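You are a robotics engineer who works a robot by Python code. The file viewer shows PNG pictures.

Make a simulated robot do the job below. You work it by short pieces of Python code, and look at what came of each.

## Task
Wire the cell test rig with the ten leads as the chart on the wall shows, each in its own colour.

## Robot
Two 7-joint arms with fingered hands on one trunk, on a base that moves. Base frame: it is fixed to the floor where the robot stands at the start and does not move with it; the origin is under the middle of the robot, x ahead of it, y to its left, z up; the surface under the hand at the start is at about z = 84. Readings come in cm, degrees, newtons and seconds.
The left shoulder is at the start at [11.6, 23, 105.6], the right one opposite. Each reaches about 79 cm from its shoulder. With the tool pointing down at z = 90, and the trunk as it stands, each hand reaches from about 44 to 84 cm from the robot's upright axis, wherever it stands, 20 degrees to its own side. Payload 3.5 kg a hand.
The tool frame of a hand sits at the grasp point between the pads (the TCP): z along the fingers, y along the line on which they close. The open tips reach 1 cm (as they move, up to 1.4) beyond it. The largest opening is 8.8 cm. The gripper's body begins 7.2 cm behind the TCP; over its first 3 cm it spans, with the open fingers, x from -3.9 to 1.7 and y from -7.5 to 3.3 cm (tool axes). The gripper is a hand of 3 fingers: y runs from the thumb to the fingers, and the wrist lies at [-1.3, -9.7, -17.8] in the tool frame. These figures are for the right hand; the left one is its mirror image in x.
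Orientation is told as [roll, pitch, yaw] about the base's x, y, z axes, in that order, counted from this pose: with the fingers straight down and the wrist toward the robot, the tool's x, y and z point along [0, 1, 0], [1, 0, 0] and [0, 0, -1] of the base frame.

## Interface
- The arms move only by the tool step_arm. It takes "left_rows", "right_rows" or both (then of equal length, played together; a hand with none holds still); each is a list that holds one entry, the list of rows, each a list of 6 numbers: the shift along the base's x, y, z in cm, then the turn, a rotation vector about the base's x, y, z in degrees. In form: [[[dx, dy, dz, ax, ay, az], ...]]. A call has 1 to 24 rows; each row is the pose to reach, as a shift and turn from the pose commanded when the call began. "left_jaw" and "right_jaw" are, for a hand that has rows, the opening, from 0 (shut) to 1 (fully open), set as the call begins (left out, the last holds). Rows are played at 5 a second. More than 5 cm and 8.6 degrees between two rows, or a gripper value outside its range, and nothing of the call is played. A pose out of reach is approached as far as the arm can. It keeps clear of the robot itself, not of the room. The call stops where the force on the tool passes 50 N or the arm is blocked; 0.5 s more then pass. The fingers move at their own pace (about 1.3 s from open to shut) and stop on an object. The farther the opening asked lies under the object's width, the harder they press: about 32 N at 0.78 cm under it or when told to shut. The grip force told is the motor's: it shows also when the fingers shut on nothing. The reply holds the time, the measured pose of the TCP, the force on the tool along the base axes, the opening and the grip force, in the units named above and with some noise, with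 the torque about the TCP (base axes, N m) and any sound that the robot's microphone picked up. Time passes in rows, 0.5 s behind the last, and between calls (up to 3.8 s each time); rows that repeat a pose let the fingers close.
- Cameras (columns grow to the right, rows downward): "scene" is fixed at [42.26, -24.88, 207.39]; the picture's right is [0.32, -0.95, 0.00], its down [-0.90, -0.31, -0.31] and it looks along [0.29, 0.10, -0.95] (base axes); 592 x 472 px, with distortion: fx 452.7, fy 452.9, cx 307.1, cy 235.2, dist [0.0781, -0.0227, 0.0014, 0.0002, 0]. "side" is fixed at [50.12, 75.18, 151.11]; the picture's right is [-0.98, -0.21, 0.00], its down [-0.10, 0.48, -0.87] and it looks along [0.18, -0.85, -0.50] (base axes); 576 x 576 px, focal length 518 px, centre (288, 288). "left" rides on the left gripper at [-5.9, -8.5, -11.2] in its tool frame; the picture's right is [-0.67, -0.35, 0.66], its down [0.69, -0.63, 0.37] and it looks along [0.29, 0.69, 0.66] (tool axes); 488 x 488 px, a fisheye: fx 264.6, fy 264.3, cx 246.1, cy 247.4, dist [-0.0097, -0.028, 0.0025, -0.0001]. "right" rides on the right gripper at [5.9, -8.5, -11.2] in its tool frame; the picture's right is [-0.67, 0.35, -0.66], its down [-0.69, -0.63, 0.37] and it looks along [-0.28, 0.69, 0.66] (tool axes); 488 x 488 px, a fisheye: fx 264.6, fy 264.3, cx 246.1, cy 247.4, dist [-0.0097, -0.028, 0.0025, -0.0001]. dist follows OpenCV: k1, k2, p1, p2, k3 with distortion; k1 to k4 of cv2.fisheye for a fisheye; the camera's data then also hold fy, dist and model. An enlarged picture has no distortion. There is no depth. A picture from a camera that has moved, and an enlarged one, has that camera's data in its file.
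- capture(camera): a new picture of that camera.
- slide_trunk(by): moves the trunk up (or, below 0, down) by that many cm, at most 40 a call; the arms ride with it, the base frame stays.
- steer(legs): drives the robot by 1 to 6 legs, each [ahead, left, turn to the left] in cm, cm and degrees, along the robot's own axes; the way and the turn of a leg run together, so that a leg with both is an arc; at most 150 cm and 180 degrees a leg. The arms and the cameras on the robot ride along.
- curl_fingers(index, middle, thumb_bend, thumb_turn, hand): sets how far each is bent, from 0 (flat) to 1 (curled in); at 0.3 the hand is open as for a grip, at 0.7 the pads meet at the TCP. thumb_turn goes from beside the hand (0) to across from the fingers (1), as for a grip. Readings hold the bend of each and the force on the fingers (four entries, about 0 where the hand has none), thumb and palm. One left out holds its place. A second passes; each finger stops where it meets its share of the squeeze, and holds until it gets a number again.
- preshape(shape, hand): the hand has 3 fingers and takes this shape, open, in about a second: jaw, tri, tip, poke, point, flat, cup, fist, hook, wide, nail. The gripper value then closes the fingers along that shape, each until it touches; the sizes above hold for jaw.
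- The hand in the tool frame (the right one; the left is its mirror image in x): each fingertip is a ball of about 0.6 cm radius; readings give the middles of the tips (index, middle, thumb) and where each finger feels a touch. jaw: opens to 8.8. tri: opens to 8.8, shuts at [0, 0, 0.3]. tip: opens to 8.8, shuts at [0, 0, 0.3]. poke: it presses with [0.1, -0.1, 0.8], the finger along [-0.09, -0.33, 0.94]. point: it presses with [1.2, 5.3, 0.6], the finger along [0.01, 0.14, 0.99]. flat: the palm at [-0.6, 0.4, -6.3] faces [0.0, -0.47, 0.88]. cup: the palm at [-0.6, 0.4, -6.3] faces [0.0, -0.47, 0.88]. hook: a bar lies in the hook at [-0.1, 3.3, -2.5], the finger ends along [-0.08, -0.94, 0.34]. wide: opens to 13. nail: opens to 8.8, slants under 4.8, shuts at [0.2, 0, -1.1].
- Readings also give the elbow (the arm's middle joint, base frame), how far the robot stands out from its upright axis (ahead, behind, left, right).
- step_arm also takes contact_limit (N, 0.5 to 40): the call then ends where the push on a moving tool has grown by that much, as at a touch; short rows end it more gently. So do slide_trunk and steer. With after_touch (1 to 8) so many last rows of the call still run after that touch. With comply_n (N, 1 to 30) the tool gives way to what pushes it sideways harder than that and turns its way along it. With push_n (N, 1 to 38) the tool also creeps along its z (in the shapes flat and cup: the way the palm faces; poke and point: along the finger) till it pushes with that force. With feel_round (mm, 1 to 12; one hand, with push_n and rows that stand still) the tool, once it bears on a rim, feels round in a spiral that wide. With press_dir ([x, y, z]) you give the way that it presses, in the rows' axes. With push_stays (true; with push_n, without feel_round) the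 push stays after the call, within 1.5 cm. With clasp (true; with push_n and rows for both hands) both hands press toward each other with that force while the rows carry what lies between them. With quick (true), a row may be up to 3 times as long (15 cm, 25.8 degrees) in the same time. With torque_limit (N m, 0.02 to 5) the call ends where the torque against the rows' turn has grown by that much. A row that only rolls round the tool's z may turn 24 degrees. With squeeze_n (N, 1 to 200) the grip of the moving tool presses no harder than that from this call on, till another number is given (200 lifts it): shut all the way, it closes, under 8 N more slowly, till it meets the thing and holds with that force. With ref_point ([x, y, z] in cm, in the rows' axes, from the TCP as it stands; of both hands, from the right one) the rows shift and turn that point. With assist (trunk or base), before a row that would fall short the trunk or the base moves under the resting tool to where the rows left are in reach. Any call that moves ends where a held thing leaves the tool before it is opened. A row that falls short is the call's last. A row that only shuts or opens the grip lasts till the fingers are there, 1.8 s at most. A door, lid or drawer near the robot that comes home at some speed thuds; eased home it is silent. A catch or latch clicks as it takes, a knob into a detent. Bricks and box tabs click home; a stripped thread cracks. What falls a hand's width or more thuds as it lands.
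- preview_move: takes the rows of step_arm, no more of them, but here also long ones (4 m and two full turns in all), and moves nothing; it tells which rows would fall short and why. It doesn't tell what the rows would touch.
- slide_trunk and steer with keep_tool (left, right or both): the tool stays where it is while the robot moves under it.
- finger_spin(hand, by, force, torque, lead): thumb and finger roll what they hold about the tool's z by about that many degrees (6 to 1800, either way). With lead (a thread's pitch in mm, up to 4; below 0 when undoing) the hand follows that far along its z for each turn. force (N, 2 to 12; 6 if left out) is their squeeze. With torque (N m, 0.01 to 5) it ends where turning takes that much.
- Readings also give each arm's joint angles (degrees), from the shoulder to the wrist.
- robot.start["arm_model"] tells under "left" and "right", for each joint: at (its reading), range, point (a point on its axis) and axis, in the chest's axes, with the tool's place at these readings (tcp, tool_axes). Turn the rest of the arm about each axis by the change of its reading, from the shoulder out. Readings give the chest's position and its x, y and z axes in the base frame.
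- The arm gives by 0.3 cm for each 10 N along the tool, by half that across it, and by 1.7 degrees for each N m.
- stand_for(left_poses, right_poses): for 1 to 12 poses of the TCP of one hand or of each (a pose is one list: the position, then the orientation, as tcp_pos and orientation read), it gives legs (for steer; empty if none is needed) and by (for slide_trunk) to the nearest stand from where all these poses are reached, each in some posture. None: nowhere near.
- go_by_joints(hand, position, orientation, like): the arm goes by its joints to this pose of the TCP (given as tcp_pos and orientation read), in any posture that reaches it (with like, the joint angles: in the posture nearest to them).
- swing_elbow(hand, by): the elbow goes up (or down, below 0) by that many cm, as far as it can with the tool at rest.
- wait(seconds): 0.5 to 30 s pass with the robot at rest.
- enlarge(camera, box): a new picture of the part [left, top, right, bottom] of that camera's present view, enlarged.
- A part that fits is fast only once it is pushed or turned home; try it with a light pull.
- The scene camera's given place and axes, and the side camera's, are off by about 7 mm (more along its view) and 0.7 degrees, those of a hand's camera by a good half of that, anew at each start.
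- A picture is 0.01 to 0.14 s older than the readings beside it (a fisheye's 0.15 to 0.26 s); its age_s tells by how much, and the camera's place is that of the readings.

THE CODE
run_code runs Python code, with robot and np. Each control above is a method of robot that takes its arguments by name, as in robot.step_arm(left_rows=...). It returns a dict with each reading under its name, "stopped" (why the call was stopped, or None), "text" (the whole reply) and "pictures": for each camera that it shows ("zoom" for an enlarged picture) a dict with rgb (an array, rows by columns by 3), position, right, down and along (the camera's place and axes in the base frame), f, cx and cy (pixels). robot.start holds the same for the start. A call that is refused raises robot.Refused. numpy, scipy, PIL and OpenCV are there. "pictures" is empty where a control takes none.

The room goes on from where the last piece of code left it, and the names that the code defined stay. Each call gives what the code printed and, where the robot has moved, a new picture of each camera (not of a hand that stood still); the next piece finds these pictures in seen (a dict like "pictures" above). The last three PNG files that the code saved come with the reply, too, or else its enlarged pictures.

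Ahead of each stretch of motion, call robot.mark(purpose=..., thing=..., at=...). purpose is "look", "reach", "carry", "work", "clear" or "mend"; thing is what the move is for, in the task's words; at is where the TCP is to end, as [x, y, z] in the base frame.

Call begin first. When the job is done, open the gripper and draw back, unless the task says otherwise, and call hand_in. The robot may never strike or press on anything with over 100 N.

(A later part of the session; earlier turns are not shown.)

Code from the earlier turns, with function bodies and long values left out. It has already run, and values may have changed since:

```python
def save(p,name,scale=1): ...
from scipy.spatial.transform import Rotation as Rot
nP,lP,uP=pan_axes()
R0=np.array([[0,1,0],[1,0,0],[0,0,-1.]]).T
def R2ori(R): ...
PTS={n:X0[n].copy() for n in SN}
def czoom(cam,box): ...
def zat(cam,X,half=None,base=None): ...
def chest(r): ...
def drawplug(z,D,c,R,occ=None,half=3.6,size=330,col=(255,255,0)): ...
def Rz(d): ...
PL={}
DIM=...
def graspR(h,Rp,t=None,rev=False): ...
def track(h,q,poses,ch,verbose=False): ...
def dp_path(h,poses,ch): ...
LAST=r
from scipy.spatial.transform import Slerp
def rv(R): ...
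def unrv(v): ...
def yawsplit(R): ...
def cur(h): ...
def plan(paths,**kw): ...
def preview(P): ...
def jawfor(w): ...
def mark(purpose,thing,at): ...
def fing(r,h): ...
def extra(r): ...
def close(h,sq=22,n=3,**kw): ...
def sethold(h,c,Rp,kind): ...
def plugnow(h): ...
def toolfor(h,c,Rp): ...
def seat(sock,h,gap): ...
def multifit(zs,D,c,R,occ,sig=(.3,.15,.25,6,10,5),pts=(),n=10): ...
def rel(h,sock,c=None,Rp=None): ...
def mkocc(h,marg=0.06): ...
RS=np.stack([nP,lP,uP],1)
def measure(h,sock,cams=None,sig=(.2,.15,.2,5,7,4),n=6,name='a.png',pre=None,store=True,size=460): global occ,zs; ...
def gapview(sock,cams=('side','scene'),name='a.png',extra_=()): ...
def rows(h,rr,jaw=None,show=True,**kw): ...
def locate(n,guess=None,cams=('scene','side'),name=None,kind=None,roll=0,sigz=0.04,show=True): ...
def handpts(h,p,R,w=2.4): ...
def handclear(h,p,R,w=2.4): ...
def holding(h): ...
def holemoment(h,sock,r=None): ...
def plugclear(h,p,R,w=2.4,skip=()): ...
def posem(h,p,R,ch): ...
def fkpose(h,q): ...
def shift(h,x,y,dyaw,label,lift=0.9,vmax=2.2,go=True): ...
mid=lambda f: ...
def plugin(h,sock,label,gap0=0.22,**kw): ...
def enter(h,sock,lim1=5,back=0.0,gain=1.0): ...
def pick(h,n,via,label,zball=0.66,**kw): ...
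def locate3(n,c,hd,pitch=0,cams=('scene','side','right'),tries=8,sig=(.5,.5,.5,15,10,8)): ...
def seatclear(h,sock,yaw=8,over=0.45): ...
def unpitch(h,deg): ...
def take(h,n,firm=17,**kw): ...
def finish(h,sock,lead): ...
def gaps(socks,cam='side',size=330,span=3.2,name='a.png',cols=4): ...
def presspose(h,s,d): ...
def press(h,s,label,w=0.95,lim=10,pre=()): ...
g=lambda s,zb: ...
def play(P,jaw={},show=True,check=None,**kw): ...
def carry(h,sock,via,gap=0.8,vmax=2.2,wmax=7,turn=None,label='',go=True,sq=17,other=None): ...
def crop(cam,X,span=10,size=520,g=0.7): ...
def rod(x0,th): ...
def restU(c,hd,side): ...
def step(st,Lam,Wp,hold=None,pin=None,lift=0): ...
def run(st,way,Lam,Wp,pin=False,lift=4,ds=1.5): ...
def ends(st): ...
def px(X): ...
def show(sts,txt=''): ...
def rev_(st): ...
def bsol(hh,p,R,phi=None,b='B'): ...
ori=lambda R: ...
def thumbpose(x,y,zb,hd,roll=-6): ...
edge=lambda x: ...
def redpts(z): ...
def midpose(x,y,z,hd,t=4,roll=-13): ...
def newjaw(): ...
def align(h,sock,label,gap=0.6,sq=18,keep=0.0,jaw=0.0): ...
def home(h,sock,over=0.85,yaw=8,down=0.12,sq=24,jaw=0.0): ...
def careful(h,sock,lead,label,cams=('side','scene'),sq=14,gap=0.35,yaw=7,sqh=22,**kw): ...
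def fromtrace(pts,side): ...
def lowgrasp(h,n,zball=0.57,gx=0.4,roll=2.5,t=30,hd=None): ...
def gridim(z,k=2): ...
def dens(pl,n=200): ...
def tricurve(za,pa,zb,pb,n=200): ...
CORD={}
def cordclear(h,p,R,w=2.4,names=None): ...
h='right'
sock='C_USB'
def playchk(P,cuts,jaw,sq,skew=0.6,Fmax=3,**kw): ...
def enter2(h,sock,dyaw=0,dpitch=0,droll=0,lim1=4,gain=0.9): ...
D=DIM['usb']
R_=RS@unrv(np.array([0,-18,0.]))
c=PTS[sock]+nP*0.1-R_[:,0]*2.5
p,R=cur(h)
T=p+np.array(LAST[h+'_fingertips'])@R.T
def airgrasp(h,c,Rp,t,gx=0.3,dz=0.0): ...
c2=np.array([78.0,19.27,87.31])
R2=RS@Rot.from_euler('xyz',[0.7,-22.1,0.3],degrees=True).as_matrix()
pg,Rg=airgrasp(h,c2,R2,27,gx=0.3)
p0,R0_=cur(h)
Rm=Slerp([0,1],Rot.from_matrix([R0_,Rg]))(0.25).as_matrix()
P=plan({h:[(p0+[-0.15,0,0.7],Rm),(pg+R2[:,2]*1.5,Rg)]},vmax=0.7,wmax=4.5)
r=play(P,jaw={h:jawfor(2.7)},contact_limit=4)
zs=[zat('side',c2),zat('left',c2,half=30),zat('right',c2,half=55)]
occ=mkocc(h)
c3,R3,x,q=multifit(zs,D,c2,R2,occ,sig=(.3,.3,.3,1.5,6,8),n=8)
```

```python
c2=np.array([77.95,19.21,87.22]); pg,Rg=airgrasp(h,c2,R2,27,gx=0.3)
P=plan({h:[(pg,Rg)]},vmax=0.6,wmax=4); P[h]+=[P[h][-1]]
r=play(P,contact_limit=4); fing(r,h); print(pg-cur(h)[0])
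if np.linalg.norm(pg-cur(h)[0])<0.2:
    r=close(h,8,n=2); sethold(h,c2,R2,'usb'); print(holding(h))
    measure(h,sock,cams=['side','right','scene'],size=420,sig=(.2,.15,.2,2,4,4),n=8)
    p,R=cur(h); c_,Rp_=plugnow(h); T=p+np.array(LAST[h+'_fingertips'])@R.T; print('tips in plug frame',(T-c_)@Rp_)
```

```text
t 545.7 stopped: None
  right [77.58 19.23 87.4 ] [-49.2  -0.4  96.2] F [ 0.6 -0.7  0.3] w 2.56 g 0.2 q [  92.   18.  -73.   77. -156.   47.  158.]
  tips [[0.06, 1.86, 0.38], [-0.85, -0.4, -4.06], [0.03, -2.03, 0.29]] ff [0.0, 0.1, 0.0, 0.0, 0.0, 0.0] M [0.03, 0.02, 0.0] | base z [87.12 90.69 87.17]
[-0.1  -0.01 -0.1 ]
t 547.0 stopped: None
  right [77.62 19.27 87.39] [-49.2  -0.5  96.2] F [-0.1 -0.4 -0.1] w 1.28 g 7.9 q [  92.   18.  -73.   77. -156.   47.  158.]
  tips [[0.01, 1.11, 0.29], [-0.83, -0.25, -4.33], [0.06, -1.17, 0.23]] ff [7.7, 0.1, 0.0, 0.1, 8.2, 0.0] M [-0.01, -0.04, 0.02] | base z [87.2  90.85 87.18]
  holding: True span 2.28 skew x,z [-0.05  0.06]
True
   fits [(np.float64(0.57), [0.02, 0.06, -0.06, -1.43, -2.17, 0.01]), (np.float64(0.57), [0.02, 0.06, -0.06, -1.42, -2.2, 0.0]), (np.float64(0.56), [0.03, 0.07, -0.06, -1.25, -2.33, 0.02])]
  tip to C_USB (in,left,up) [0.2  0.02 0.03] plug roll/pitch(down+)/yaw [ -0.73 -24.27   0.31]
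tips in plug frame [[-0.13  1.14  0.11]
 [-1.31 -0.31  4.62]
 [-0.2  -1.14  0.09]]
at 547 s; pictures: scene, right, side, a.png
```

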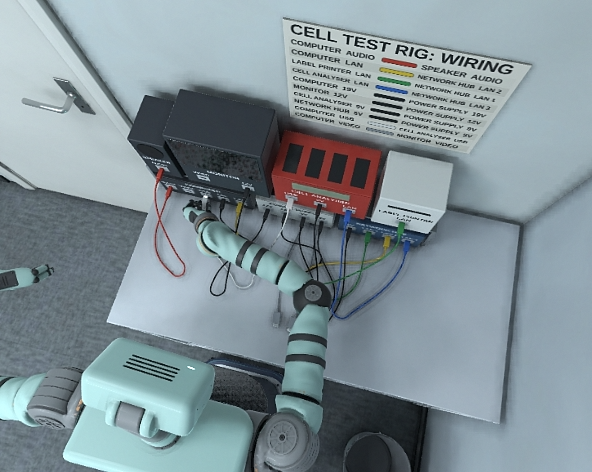

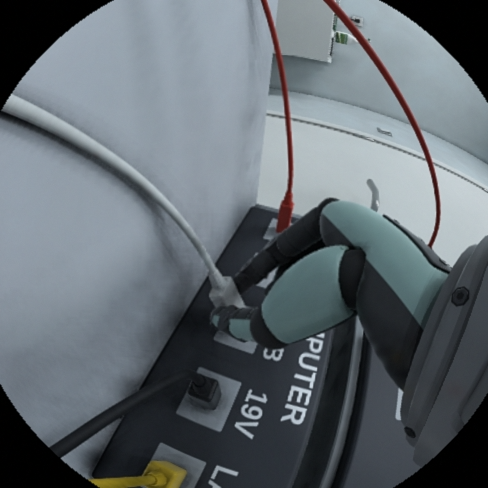

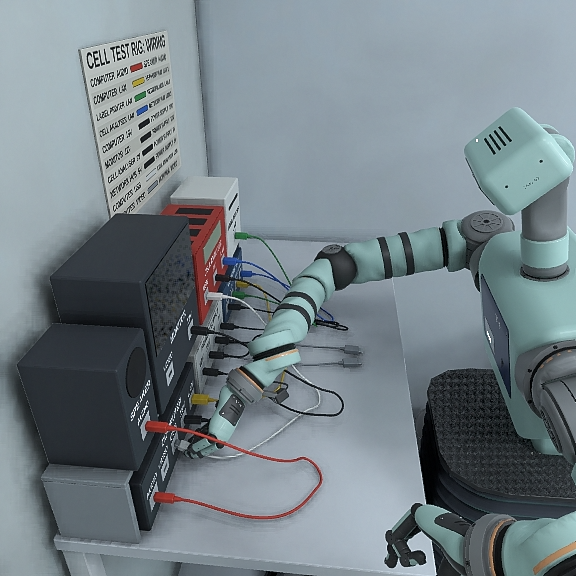

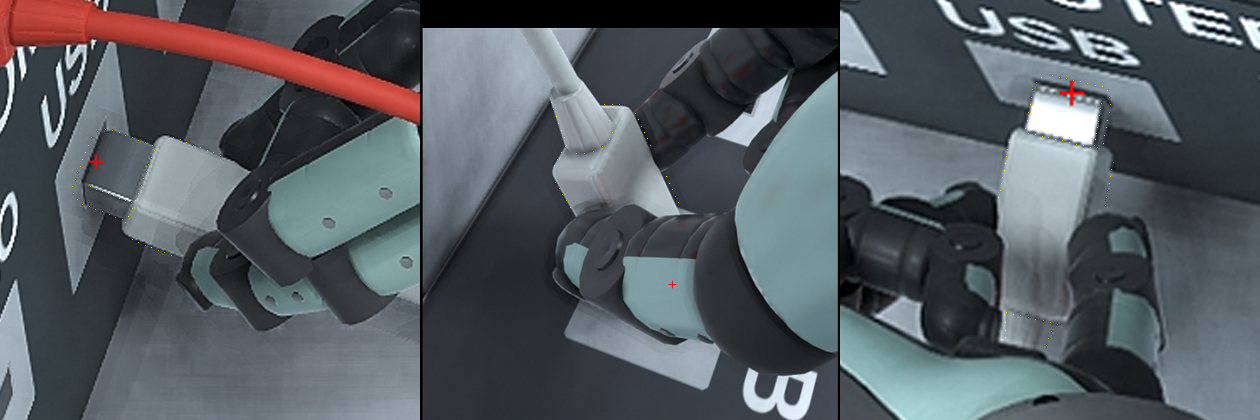

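```python
unpitch(h,1.5); rel(h,sock); print(seatclear(h,sock,6))
pp,Rpp=toolfor(h,seat(sock,h,-1.4),RS); S=PTS[sock]; W=unrv(uP*6); print(plugclear(h,S+W@(pp-S),W@Rpp,1.2),handclear(h,S+W@(pp-S),W@Rpp,1.2))
c_,Rp_=plugnow(h); tip=c_+Rp_[:,0]*2.5; tip1=PTS[sock]+nP*0.15; w=rv(RS@Rp_.T); print(w)
ps=[]
for f in np.linspace(0,1,8)[1:]:
    Rf=unrv(w*f)@Rp_; ps.append(toolfor(h,tip*(1-f)+tip1*f-Rf[:,0]*2.5,Rf))
ps+=[ps[-1]]*2; print(preview({h:ps})[:100])
mark('work','white lead into COMPUTER USB',toolfor(h,seat(sock,h,-1.0),RS)[0])
r=play({h:ps},jaw={h:0.01},squeeze_n=12,contact_limit=4); fing(r,h); extra(r); print(np.array(r[h+'_wrist_force'])@RS)
measure(h,sock,cams=['side','right','scene'],size=420,sig=(.2,.15,.2,2,4,4),n=8);
```

```text
tip to C_USB (in,left,up) [0.2  0.02 0.03] plug roll/pitch(down+)/yaw [ -0.72 -22.77   0.29]
[2.6 1.1 1.5 9.4]
[4.9 5.5 6.5 7.7 6.8 6.6 2.5 1.7 2.4 6.8 4.6 0.2 7.1] [0.6 1.4 2.5 4.4 2.4 0.6 0.3 0.9 1.7 2.6 1.2 1.5 9.5]
[-1.62 22.72 -0.14]
every row is in reach
right fingertips at the last pose, as now bent (base frame): [[77.3, 20.3, 88.
t 549.0 stopped: None
  right [77.42 19.26 88.33] [-26.3  -1.1  95.7] F [ 1.5 -0.7 -0.3] w 1.21 g 11.8 q [  98.   16.  -70.   62. -116.   53.  135.]
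  tips [[0.01, 1.11, 0.29], [-0.89, -0.23, -4.89], [0.06, -1.17, 0.23]] ff [11.2, 0.1, 0.0, 0.0, 11.1, 0.0] M [-0.03, 0.0, 0.01] | base z [88.09 93.1  88.07]
[ 1.42 -0.85 -0.3 ]
   fits [(np.float64(0.68), [-0.0, -0.02, -0.06, -1.11, -1.26, -1.54]), (np.float64(0.68), [-0.0, -0.02, -0.06, -1.11, -1.27, -1.57]), (np.float64(0.68), [-0.0, -0.02, -0.06, -1.1, -1.26, -1.54])]
  tip to C_USB (in,left,up) [ 0.1  -0.06 -0.13] plug roll/pitch(down+)/yaw [-1.25 -1.15 -1.52]
at 549 s; pictures: scene, right, side, a.png
```

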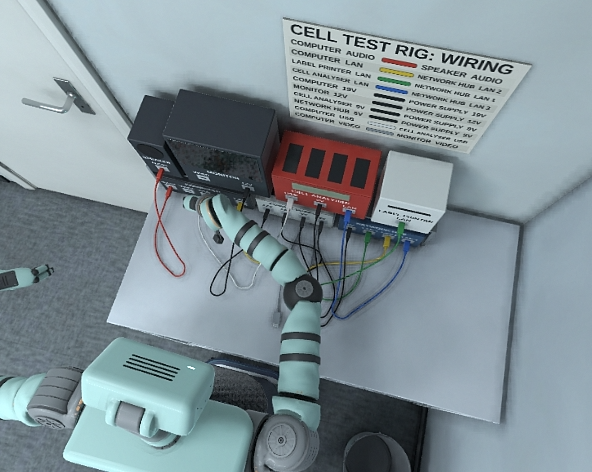

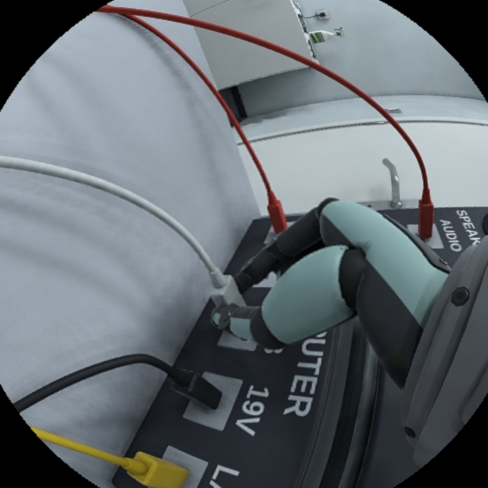

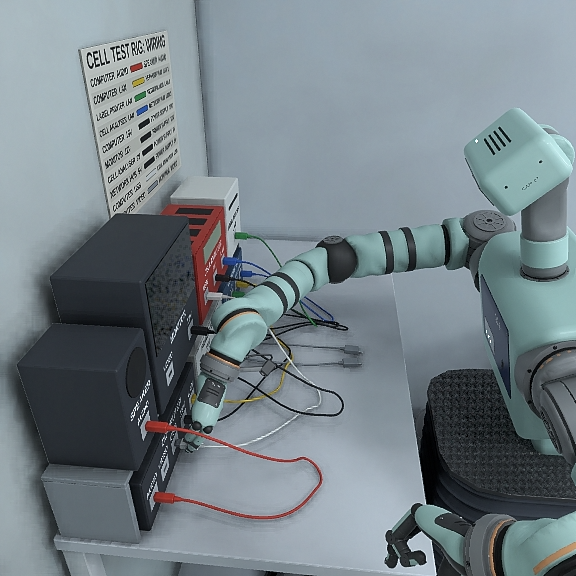

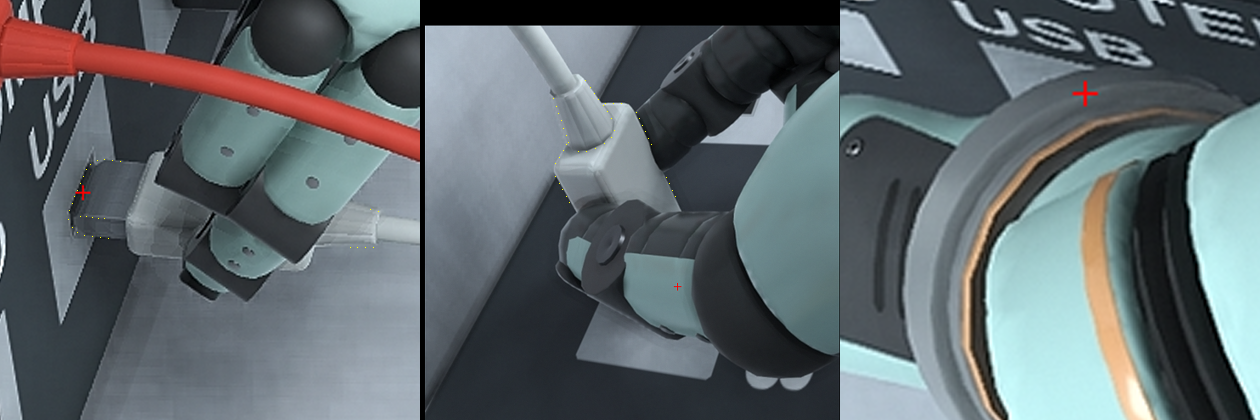

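```python
ok=enter2(h,sock,dyaw=1,gain=0.7,lim1=4)
save(gapview(sock,(h,'side','left')),'b.png')
measure(h,sock,cams=['side','right'],size=420,sig=(.25,.1,.1,1.5,3,3),n=8,store=False);
```

```text
tip to C_USB (in,left,up) [ 0.1  -0.06 -0.13] plug roll/pitch(down+)/yaw [-1.25 -1.15 -1.52]
  tip to C_USB (in,left,up) [ 0.41 -0.07  0.06] plug roll/pitch(down+)/yaw [-1.25 -1.15 -0.42]
  entry F [-2.81  0.08  1.1 ] None
  tips [[0.01, 1.11, 0.29], [-0.89, -0.23, -4.89], [0.08, -1.24, 0.22]] ff [11.7, 0.0, 0.1, 0.0, 11.1, 0.1] M [-0.02, 0.01, -0.01] | base z [88.28 93.29 88.26]
   fits [(np.float64(0.64), [-0.12, 0.01, -0.01, -0.15, 3.37, 0.33]), (np.float64(0.55), [0.09, 0.13, -0.1, 0.24, 0.59, -2.55]), (np.float64(0.54), [0.1, 0.13, -0.1, 0.3, 0.53, -2.63])]
  tip to C_USB (in,left,up) [ 0.29 -0.05 -0.09] plug roll/pitch(down+)/yaw [-1.4   2.23 -0.17]
at 550 s; pictures: scene, side, b.png, a.png
```

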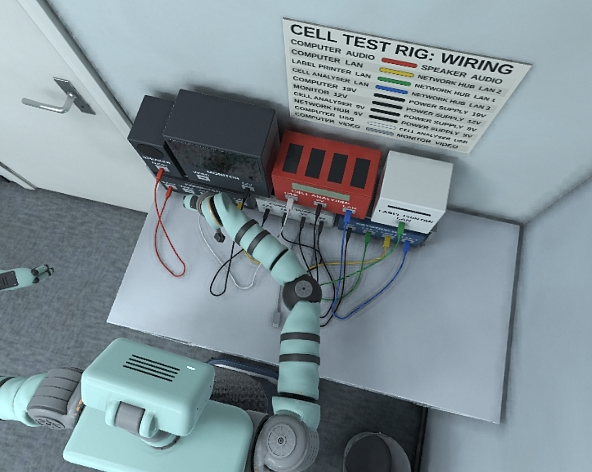

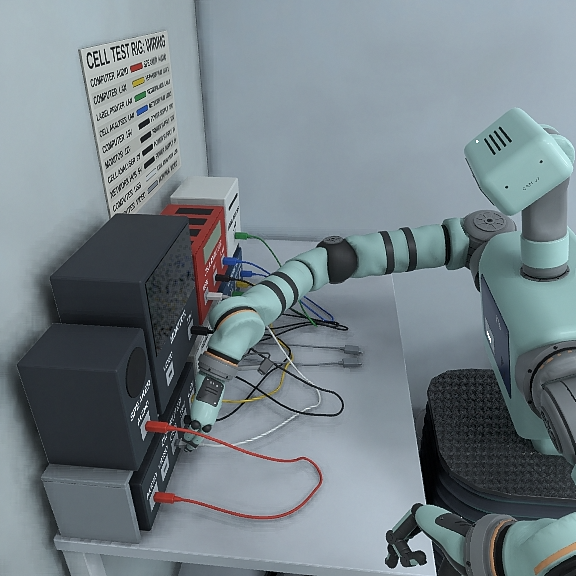

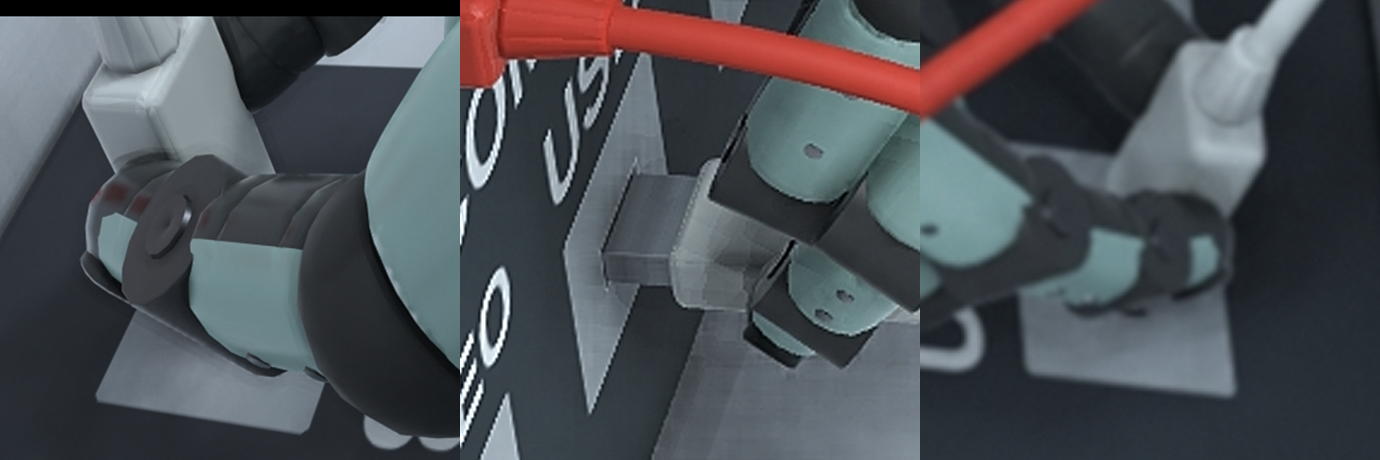

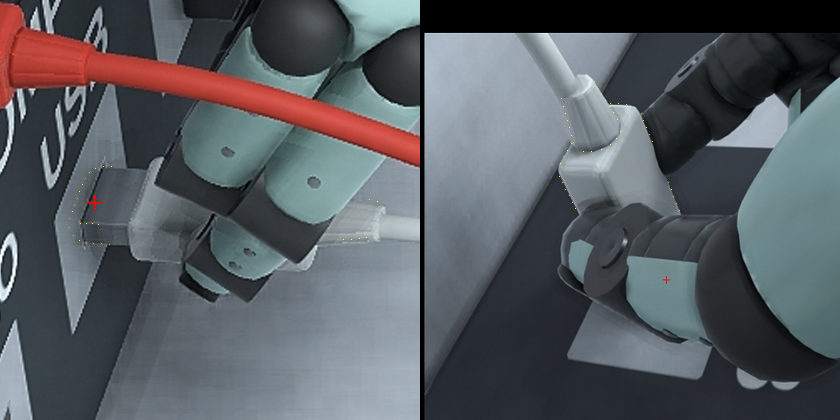

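```python
p0=cur(h)[0]; S=PTS[sock]; rr=[np.r_[-uP*0.05,0,0,0]]*2
for i in range(4):
    f=(i+1)/4; w=uP*2.5*f; rr.append(np.r_[S+unrv(w)@(p0-S)-p0+nP*0.6*f-uP*(0.05+0.04*f),w])
r=rows(h,rr+[rr[-1]],jaw=0.0,squeeze_n=22,contact_limit=9); fing(r,h); rel(h,sock); print(holemoment(h,sock))
save(gapview(sock,(h,'side','left')),'b.png')
measure(h,sock,cams=['side','right'],size=420,sig=(.25,.1,.1,1.5,3,3),n=8,store=False);
```

```text
t 551.8 stopped: None
  right [78.12 19.28 88.5 ] [-26.4  -1.   99.4] F [-8.2 -0.1  0.5] w 1.04 g 21.8 q [  98.   14.  -68.   57. -111.   53.  124.]
  F in panel axes [-8.17  0.72  0.5 ]
  tips [[0.01, 1.11, 0.29], [-0.89, -0.23, -4.89], [0.32, -1.11, 0.2]] ff [21.3, 0.1, 0.1, 0.0, 20.7, 0.0] M [-0.01, 0.03, 0.06] | base z [88.26 93.27 88.16]
  tip to C_USB (in,left,up) [0.8  0.06 0.05] plug roll/pitch(down+)/yaw [-1.35 -1.25  2.18]
[-0.93  1.35  4.61]
   fits [(np.float64(0.64), [-0.31, 0.1, 0.06, -0.58, 1.72, -3.26]), (np.float64(0.64), [-0.31, 0.1, 0.06, -0.57, 1.73, -3.27]), (np.float64(0.63), [-0.31, 0.1, 0.06, -0.59, 1.81, -3.23])]
  tip to C_USB (in,left,up) [0.49 0.01 0.03] plug roll/pitch(down+)/yaw [-1.91  0.38 -1.13]
at 552 s; pictures: scene, right, side, b.png, a.png
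```

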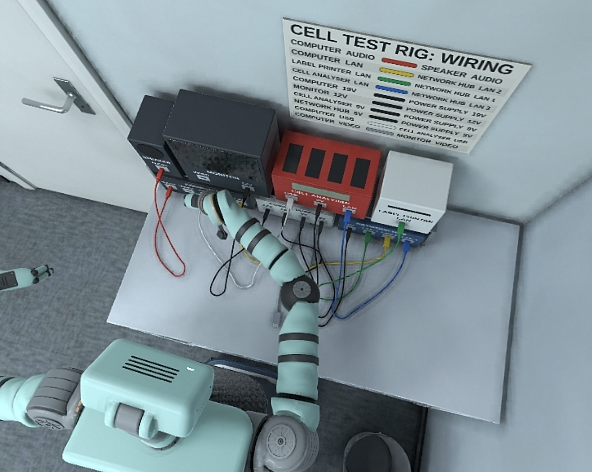

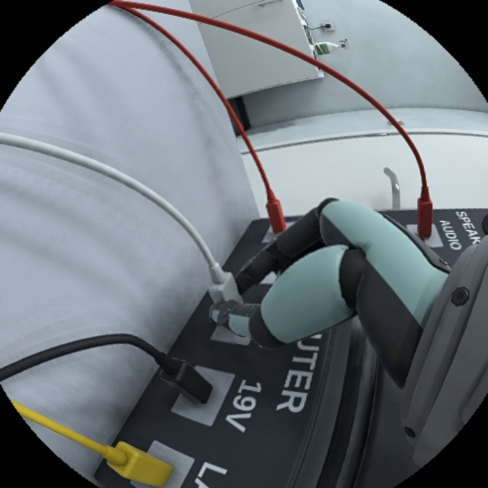

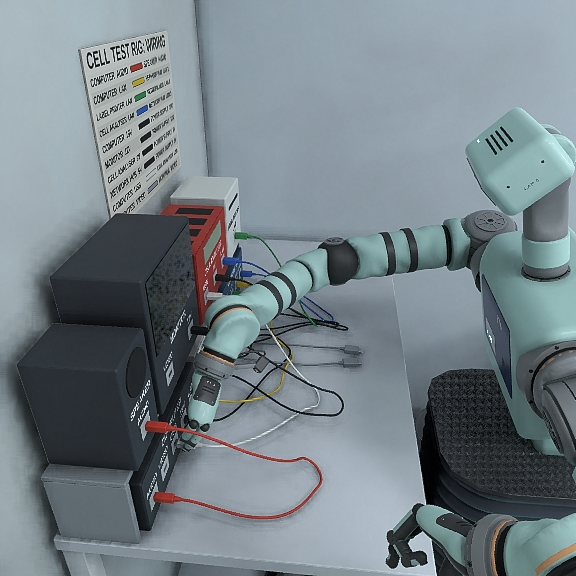

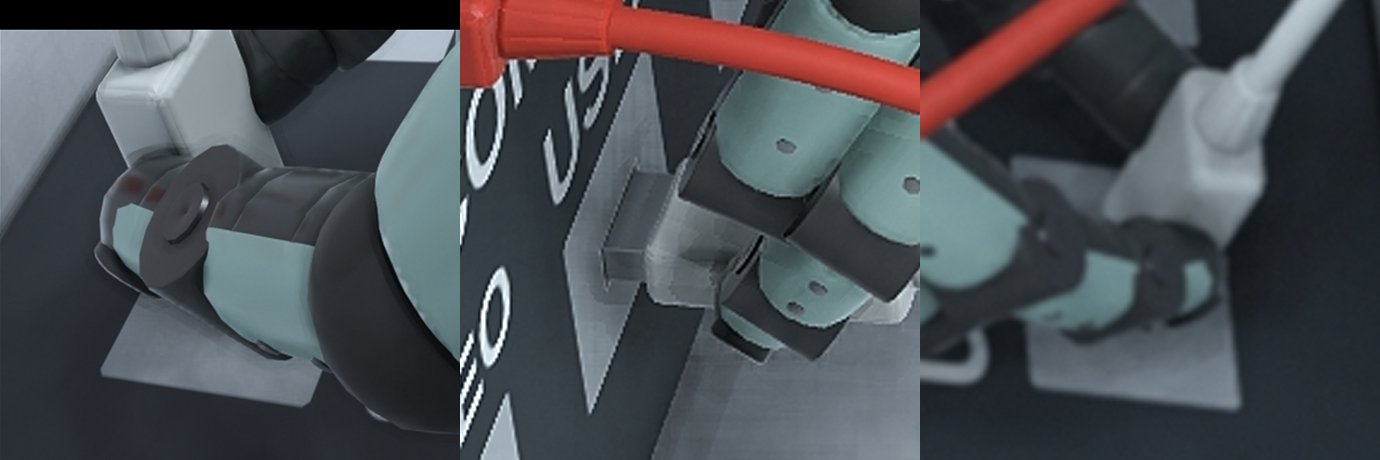

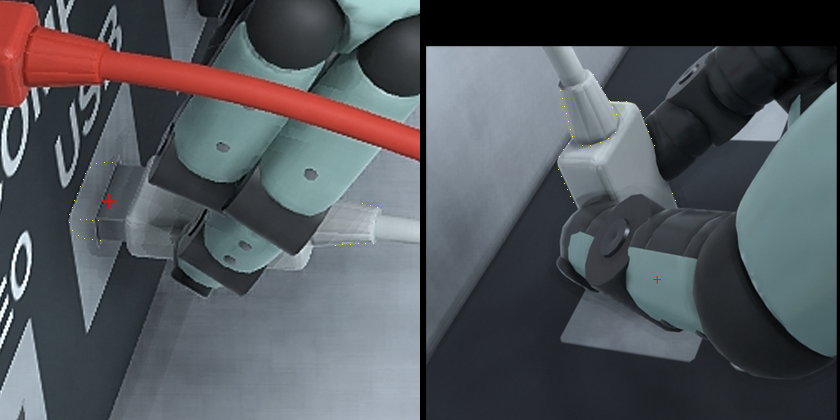

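```python
p0=cur(h)[0]; rr=[]
for i in range(5):
    f=(i+1)/5; w=uP*4*f; rr.append(np.r_[S+unrv(w)@(p0-S)-p0+nP*0.95*f-uP*0.05*f,w])
r=rows(h,rr+[rr[-1]]*2,jaw=0.0,squeeze_n=25,contact_limit=16); fing(r,h); rel(h,sock); print(holemoment(h,sock))
save(gapview(sock,(h,'side','left')),'b.png')
if 'snap' in r['text']: finish(h,sock,'white')
```

```text
t 553.4 stopped: None
  right [78.79 19.14 88.51] [-26.1  -1.1 103.4] F [-17.6  -0.9   0.6] w 0.97 g 25.7 q [  98.   13.  -66.   51. -105.   55.  112.]
  > heard: snap
  F in panel axes [-17.6    0.86   0.6 ]
  tips [[0.04, 1.11, 0.29], [-0.89, -0.23, -4.89], [0.43, -0.95, 0.25]] ff [25.2, 0.1, 0.0, 0.0, 24.6, 0.0] M [0.02, 0.06, 0.0] | base z [88.25 93.29 88.08]
  tip to C_USB (in,left,up) [1.44 0.05 0.04] plug roll/pitch(down+)/yaw [-1.26 -0.95  6.18]
[ 2.17  0.53 -4.71]
  pull [-0.74  0.68  0.7 ] moved [-0.51 -0.1  -0.1 ]
t 556.2 stopped: None
  right [78.28 18.98 88.41] [-26.5  -0.9 103. ] F [-0.3 -0.9 -0.1] w 3.04 g 0.0 q [  97.   14.  -66.   55. -107.   54.  116.]
at 556 s; pictures: scene, right, side, b.png
```

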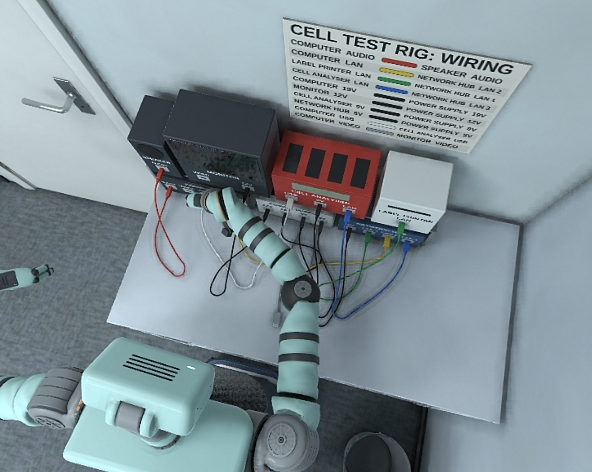

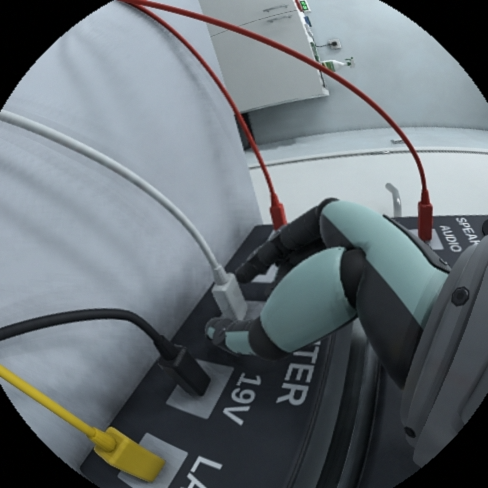

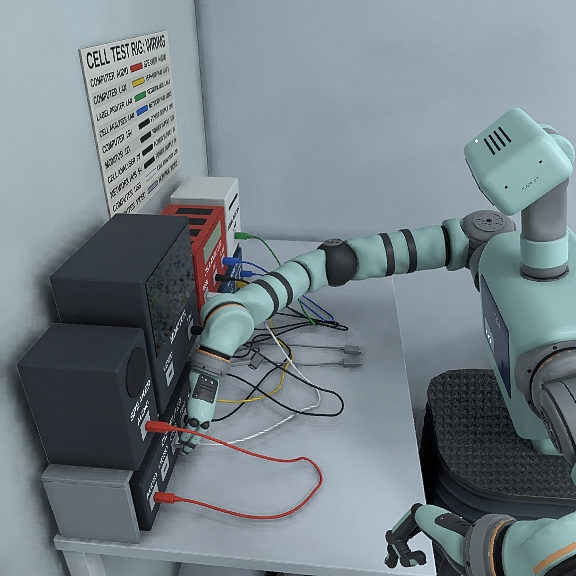

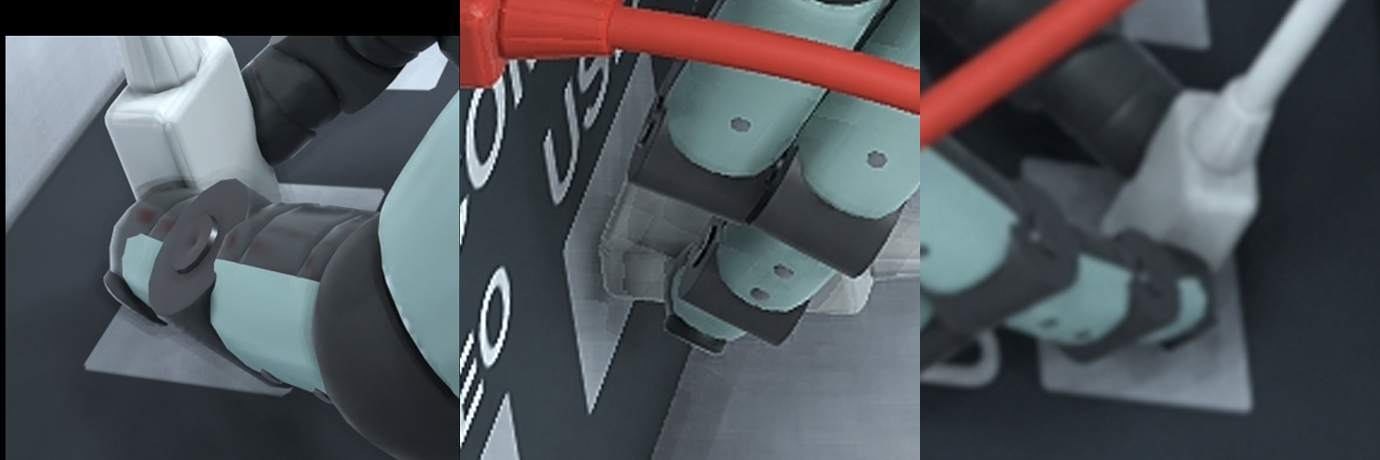

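```python
zs_side=czoom('side',[190,280,380,470]); zs_sc=czoom('scene',[190,200,340,345])
save(gridim(zs_side,2),'a.png'); save(gridim(zs_sc,2),'b.png')
save(np.vstack([locate('grey1',guess=(54.65,-11.3,-165.5)),locate('grey2',guess=(54.86,-15.86,-178.6),cams=('side','side'))]),'c.png')
```

```text
grey1 [ 54.66 -11.35  84.67] [   0.68    0.71 -165.75] 0.56 d panel [28.34]
grey2 [ 54.8  -15.87  84.68] [  1.18   1.01 179.94] 0.66 d panel [28.65]
at 556 s; pictures: a.png, b.png, c.png
```

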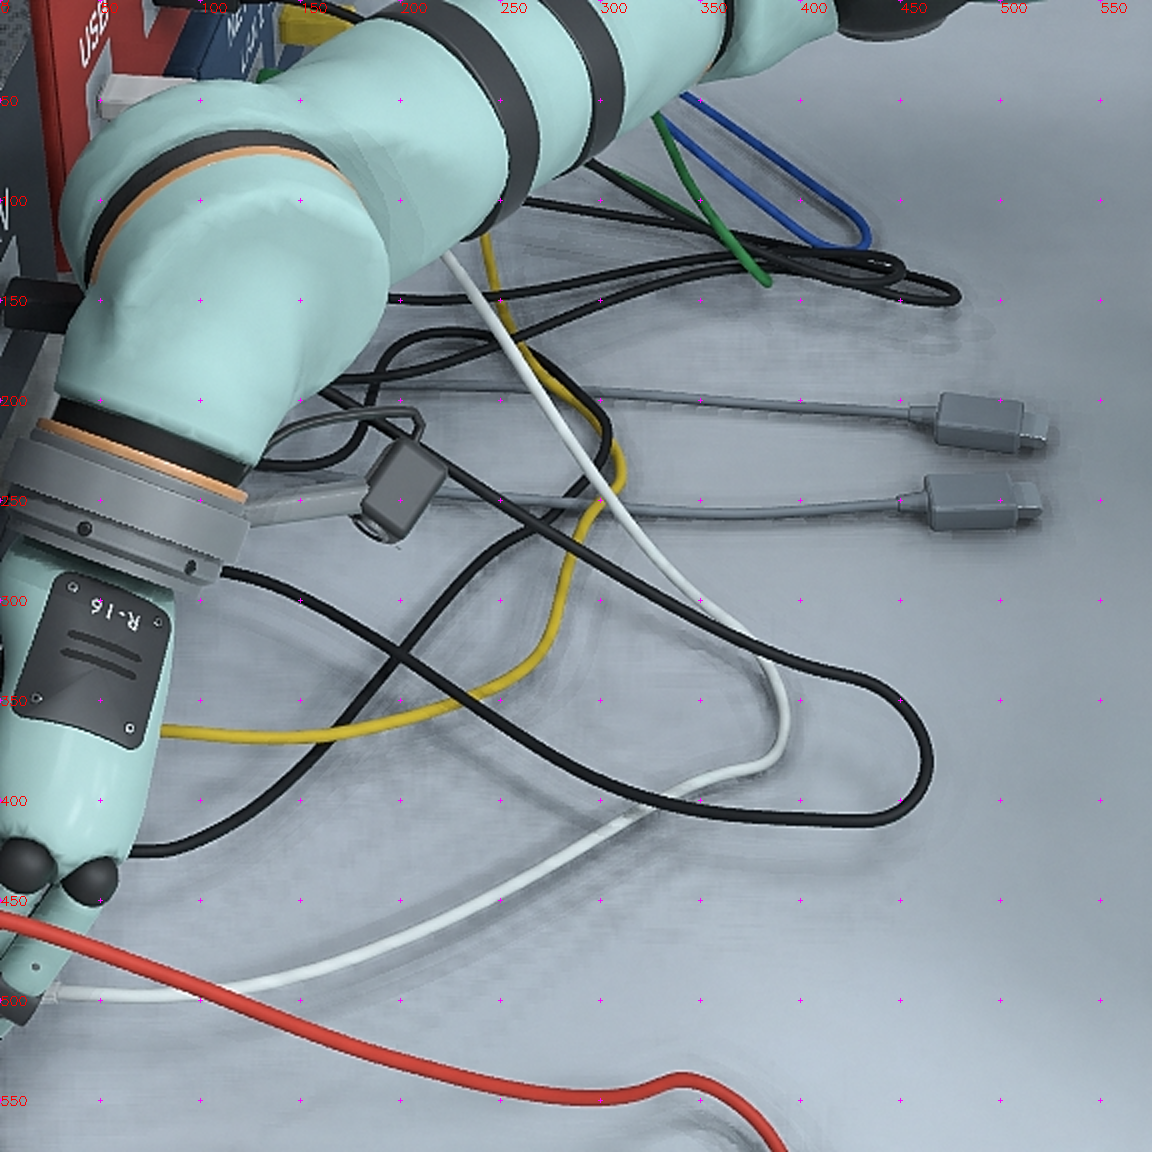

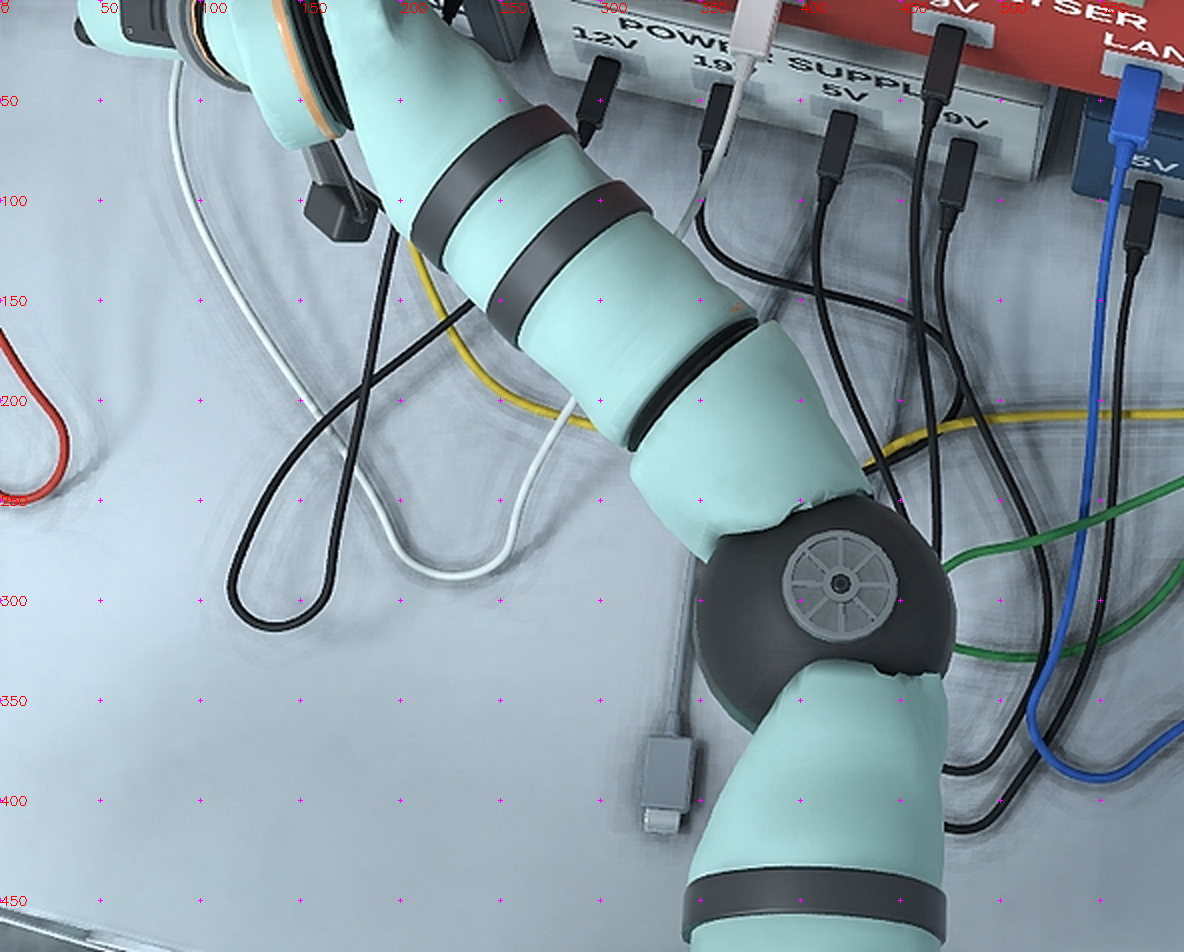

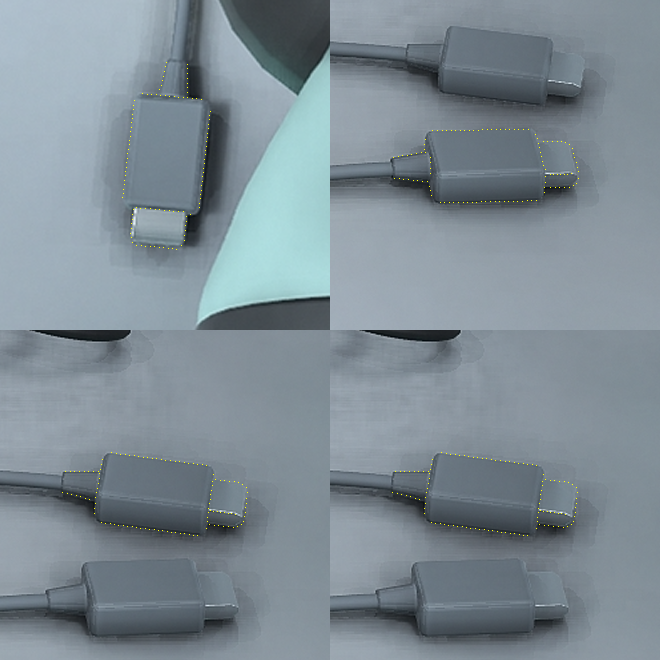

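```python
CORD['white']=dens([(78.2,-6.6,100.5),(75.8,-6.7,99.9),(73.5,-6.2,98.5),(69,-5,94.5),(65,-3.5,90),(62,-2,86.5),(59.5,-0.5,85),(59.5,3,84.5),(63,7,84.5),(68,13,85.5),(72,17.5,87.3),(75,19,88.2)],120)
h='right'; n='grey1'
def wpsfor(h,pts,pend,Rend,turn,first=()):
    p0,R0_=cur(h); y0,t0_=yawsplit(R0_); y1,t1=yawsplit(Rend); dy=(y1-y0+180)%360-180
    if turn and np.sign(dy)!=turn: dy+=360*turn
    wps=list(first); fp=0
    for p,f in pts: wps.append((np.array(p,float),Rz(y0+dy*f)@unrv(t0_+(t1-t0_)*min(max(f,0),1))@R0,dy*(f-fp))); fp=f
    wps.append((pend,Rend,dy*(1-fp))); return wps,dy
for t in (30,34):
    pg,Rg=lowgrasp(h,n,zball=0.62,gx=0.4,t=t,roll=2.0); print(t,pg,cordclear(h,pg,Rg,3.0),handclear(h,pg,Rg,3.0).min(),plugclear(h,pg,Rg,3.0).min(), handpts(h,pg,Rg,3.0)[0][[0,6,11,12]].round(1).tolist())
pg,Rg=lowgrasp(h,n,zball=0.62,gx=0.4,t=32,roll=2.0); p0,R0_=cur(h)
wps,dy=wpsfor(h,[((70,17,96.5),0.04),((61,9,100),0.3),((55,-3,98),0.72),((54.8,-10.3,92),0.97)],pg+[0,0,2.6],Rg,1,first=[(p0-R0_[:,2]*2.5-nP*1.5,R0_,0)])
P=plan({h:wps},vmax=3.0,wmax=7.5); P[h]+=[P[h][-1]]; print(dy,len(P[h]),preview({h:P[h]+[(pg,Rg)]}))
for p,R in P[h][::2]: print(p.round(1),cordclear(h,p,R,3.0),handclear(h,p,R,3.0).min(),plugclear(h,p,R,3.0).min())
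```

```text
30 [ 55.18 -11.21  85.03] {'kA': (1.7, 12), 'red': (16.0, 11), 'white': (2.4, 12)} 15.7 9.0 [[55.6, -13.3, 84.8], [54.5, -9.2, 84.7], [60.2, 0.6, 100.8], [64.2, 0.4, 92.2]]
34 [ 55.19 -11.2   85.02] {'kA': (1.8, 12), 'red': (15.5, 11), 'white': (2.1, 12)} 15.0 9.0 [[55.5, -13.3, 84.8], [54.5, -9.2, 84.7], [61.3, 0.9, 100.2], [64.7, 0.5, 91.4]]
180.88841195744376 31 every row is in reach
right fingertips at the last pose, as now bent (base frame): [[55.5, -13.1, 84.8], [56.5, -10.4, 88.8], [54.6, -9.2, 84.7]]
[77.4 18.8 89.1] {'kA': (1.0, 11), 'red': (6.3, 9), 'white': (2.0, 0)} 1.5 0.2
[73.7 18.1 92.8] {'kA': (4.3, 12), 'red': (4.5, 2), 'white': (3.8, 0)} 5.2 4.1
[69.6 16.8 96.7] {'kA': (7.4, 8), 'red': (5.5, 1), 'white': (8.6, 6)} 9.1 9.0
[65.8 14.2 98.6] {'kA': (7.1, 7), 'red': (8.3, 0), 'white': (11.6, 6)} 10.3 9.0
[63.2 11.8 99.6] {'kA': (6.7, 7), 'red': (11.4, 0), 'white': (11.7, 12)} 10.0 9.0
[ 61.2   9.3 100. ] {'kA': (6.5, 6), 'red': (13.7, 0), 'white': (10.5, 12)} 9.2 9.0
[59.5  6.9 99.9] {'kA': (6.4, 6), 'red': (15.4, 0), 'white': (9.3, 12)} 8.4 9.0
[58.   4.6 99.7] {'kA': (6.7, 6), 'red': (16.6, 6), 'white': (8.1, 12)} 8.0 9.0
[56.6  2.3 99.3] {'kA': (7.2, 6), 'red': (17.7, 6), 'white': (7.1, 12)} 7.9 9.0
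[55.6 -0.  98.8] {'kA': (7.8, 6), 'red': (18.8, 6), 'white': (6.5, 12)} 8.2 8.5
[55.1 -2.4 98.2] {'kA': (8.4, 6), 'red': (20.2, 6), 'white': (6.2, 12)} 8.8 8.3
[54.9 -4.7 97.3] {'kA': (7.0, 12), 'red': (21.6, 6), 'white': (6.3, 12)} 9.8 8.8
[54.9 -7.1 95.9] {'kA': (5.7, 12), 'red': (22.8, 7), 'white': (6.4, 12)} 11.5 8.9
[54.8 -9.5 93.4] {'kA': (4.4, 12), 'red': (20.3, 12), 'white': (6.2, 12)} 13.9 9.0
[ 55.1 -11.   88.8] {'kA': (2.2, 12), 'red': (17.3, 12), 'white': (4.1, 12)} 15.3 9.0
[ 55.2 -11.2  87.6] {'kA': (1.8, 12), 'red': (16.8, 12), 'white': (3.5, 12)} 15.4 9.0
at 556 s; pictures: scene, side
```

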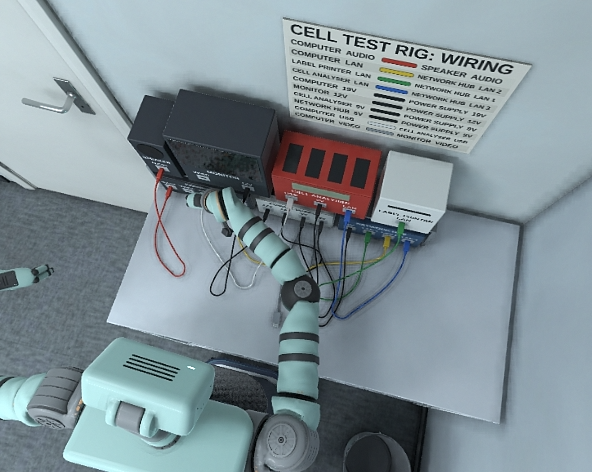

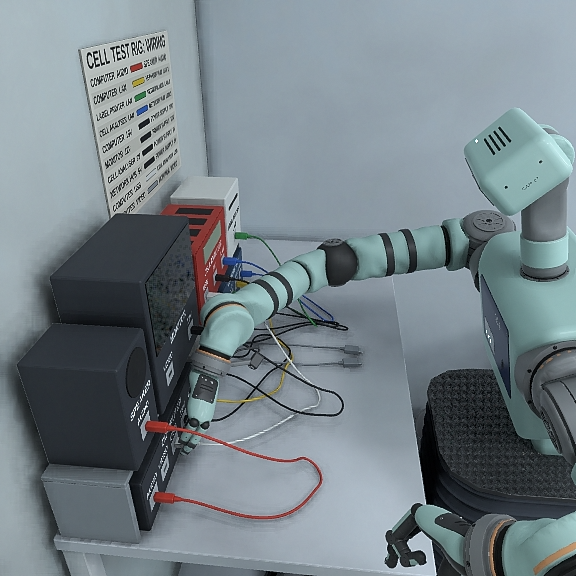

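```python
ch=chest(LAST); print(dp_path(h,P[h][::2]+[(pg,Rg)],ch)); print(posem(h,pg,Rg,ch)); print([j['range'] for j in robot.start['arm_model'][h]['joints']] if 'joints' in robot.start['arm_model'][h] else robot.start['arm_model'][h].keys())
qs,ok=track(h,np.array(LAST[h+'_joints'] if h+'_joints' in LAST else LAST[[k for k in LAST if k.startswith(h) and 'joint' in k][0]]),P[h]+[(pg,Rg)],ch); print(ok); print(np.array(qs)[::3].round(0))
```

```text
{'B': (32, 108, 128, array([109.,  18., -91.,  59., -78.,  38., 120.]), array([ 120.,   31., -112.,  104., -101.,  122.,  -69.]))}
{'A': (0, 132), 'B': (37, 124)}
dict_keys(['at', 'range', 'point', 'axis', 'slides', 'tcp', 'tool_axes'])
True
[[  99.   17.  -69.   60. -106.   53.  120.]
 [ 105.   26.  -71.   79. -106.   55.  131.]
 [ 105.   35.  -68.   91.  -91.   60.  111.]
 [ 103.   39.  -65.   93.  -76.   72.   80.]
 [ 103.   41.  -66.   92.  -69.   88.   51.]
 [ 106.   42.  -71.   91.  -68.  105.   23.]
 [ 113.   41.  -82.   90.  -70.  121.   -7.]
 [ 123.   39.  -96.   91.  -77.  132.  -38.]
 [ 130.   36. -108.   96.  -84.  134.  -63.]
 [ 130.   34. -113.  105.  -93.  125.  -72.]
 [ 126.   32. -114.  105.  -96.  121.  -71.]]
at 556 s; pictures: none, as the robot has not moved
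```

```python
mark('reach','grey lead, first plug',pg); r=play(P,jaw={h:jawfor(3.0)}); extra(r); fing(r,h); print(LAST['right_elbow'])
old=PL[n]; save(locate(n,sigz=0.02,cams=('side','scene','right')),'b.png'); print(PL[n][0]-old[0])
gaps(['C_USB','M_12','C_19','A_USB'])
```

```text
t 563.2 stopped: None
  right [ 55.12 -11.23  87.65] [-32.1  -2.3 -75.3] F [-0.7 -0.1  0.2] w 3.13 g 0.0 q [ 118.   35. -104.  105. -110.  135.  -74.]
  tips [[-0.03, 2.1, 0.37], [-0.86, -0.3, -3.98], [0.03, -2.11, 0.18]] ff [0.1, 0.0, 0.0, 0.0, 0.0, 0.0] M [-0.02, -0.05, -0.02] | base z [87.44 91.46 87.4 ]
[59.09, -24.51, 116.94]
grey1 [ 54.66 -11.35  84.66] [   1.49   -0.57 -166.01] 0.45 d panel [28.34]
[-0.   -0.   -0.01]
at 563 s; pictures: scene, right, side, b.png, a.png
```

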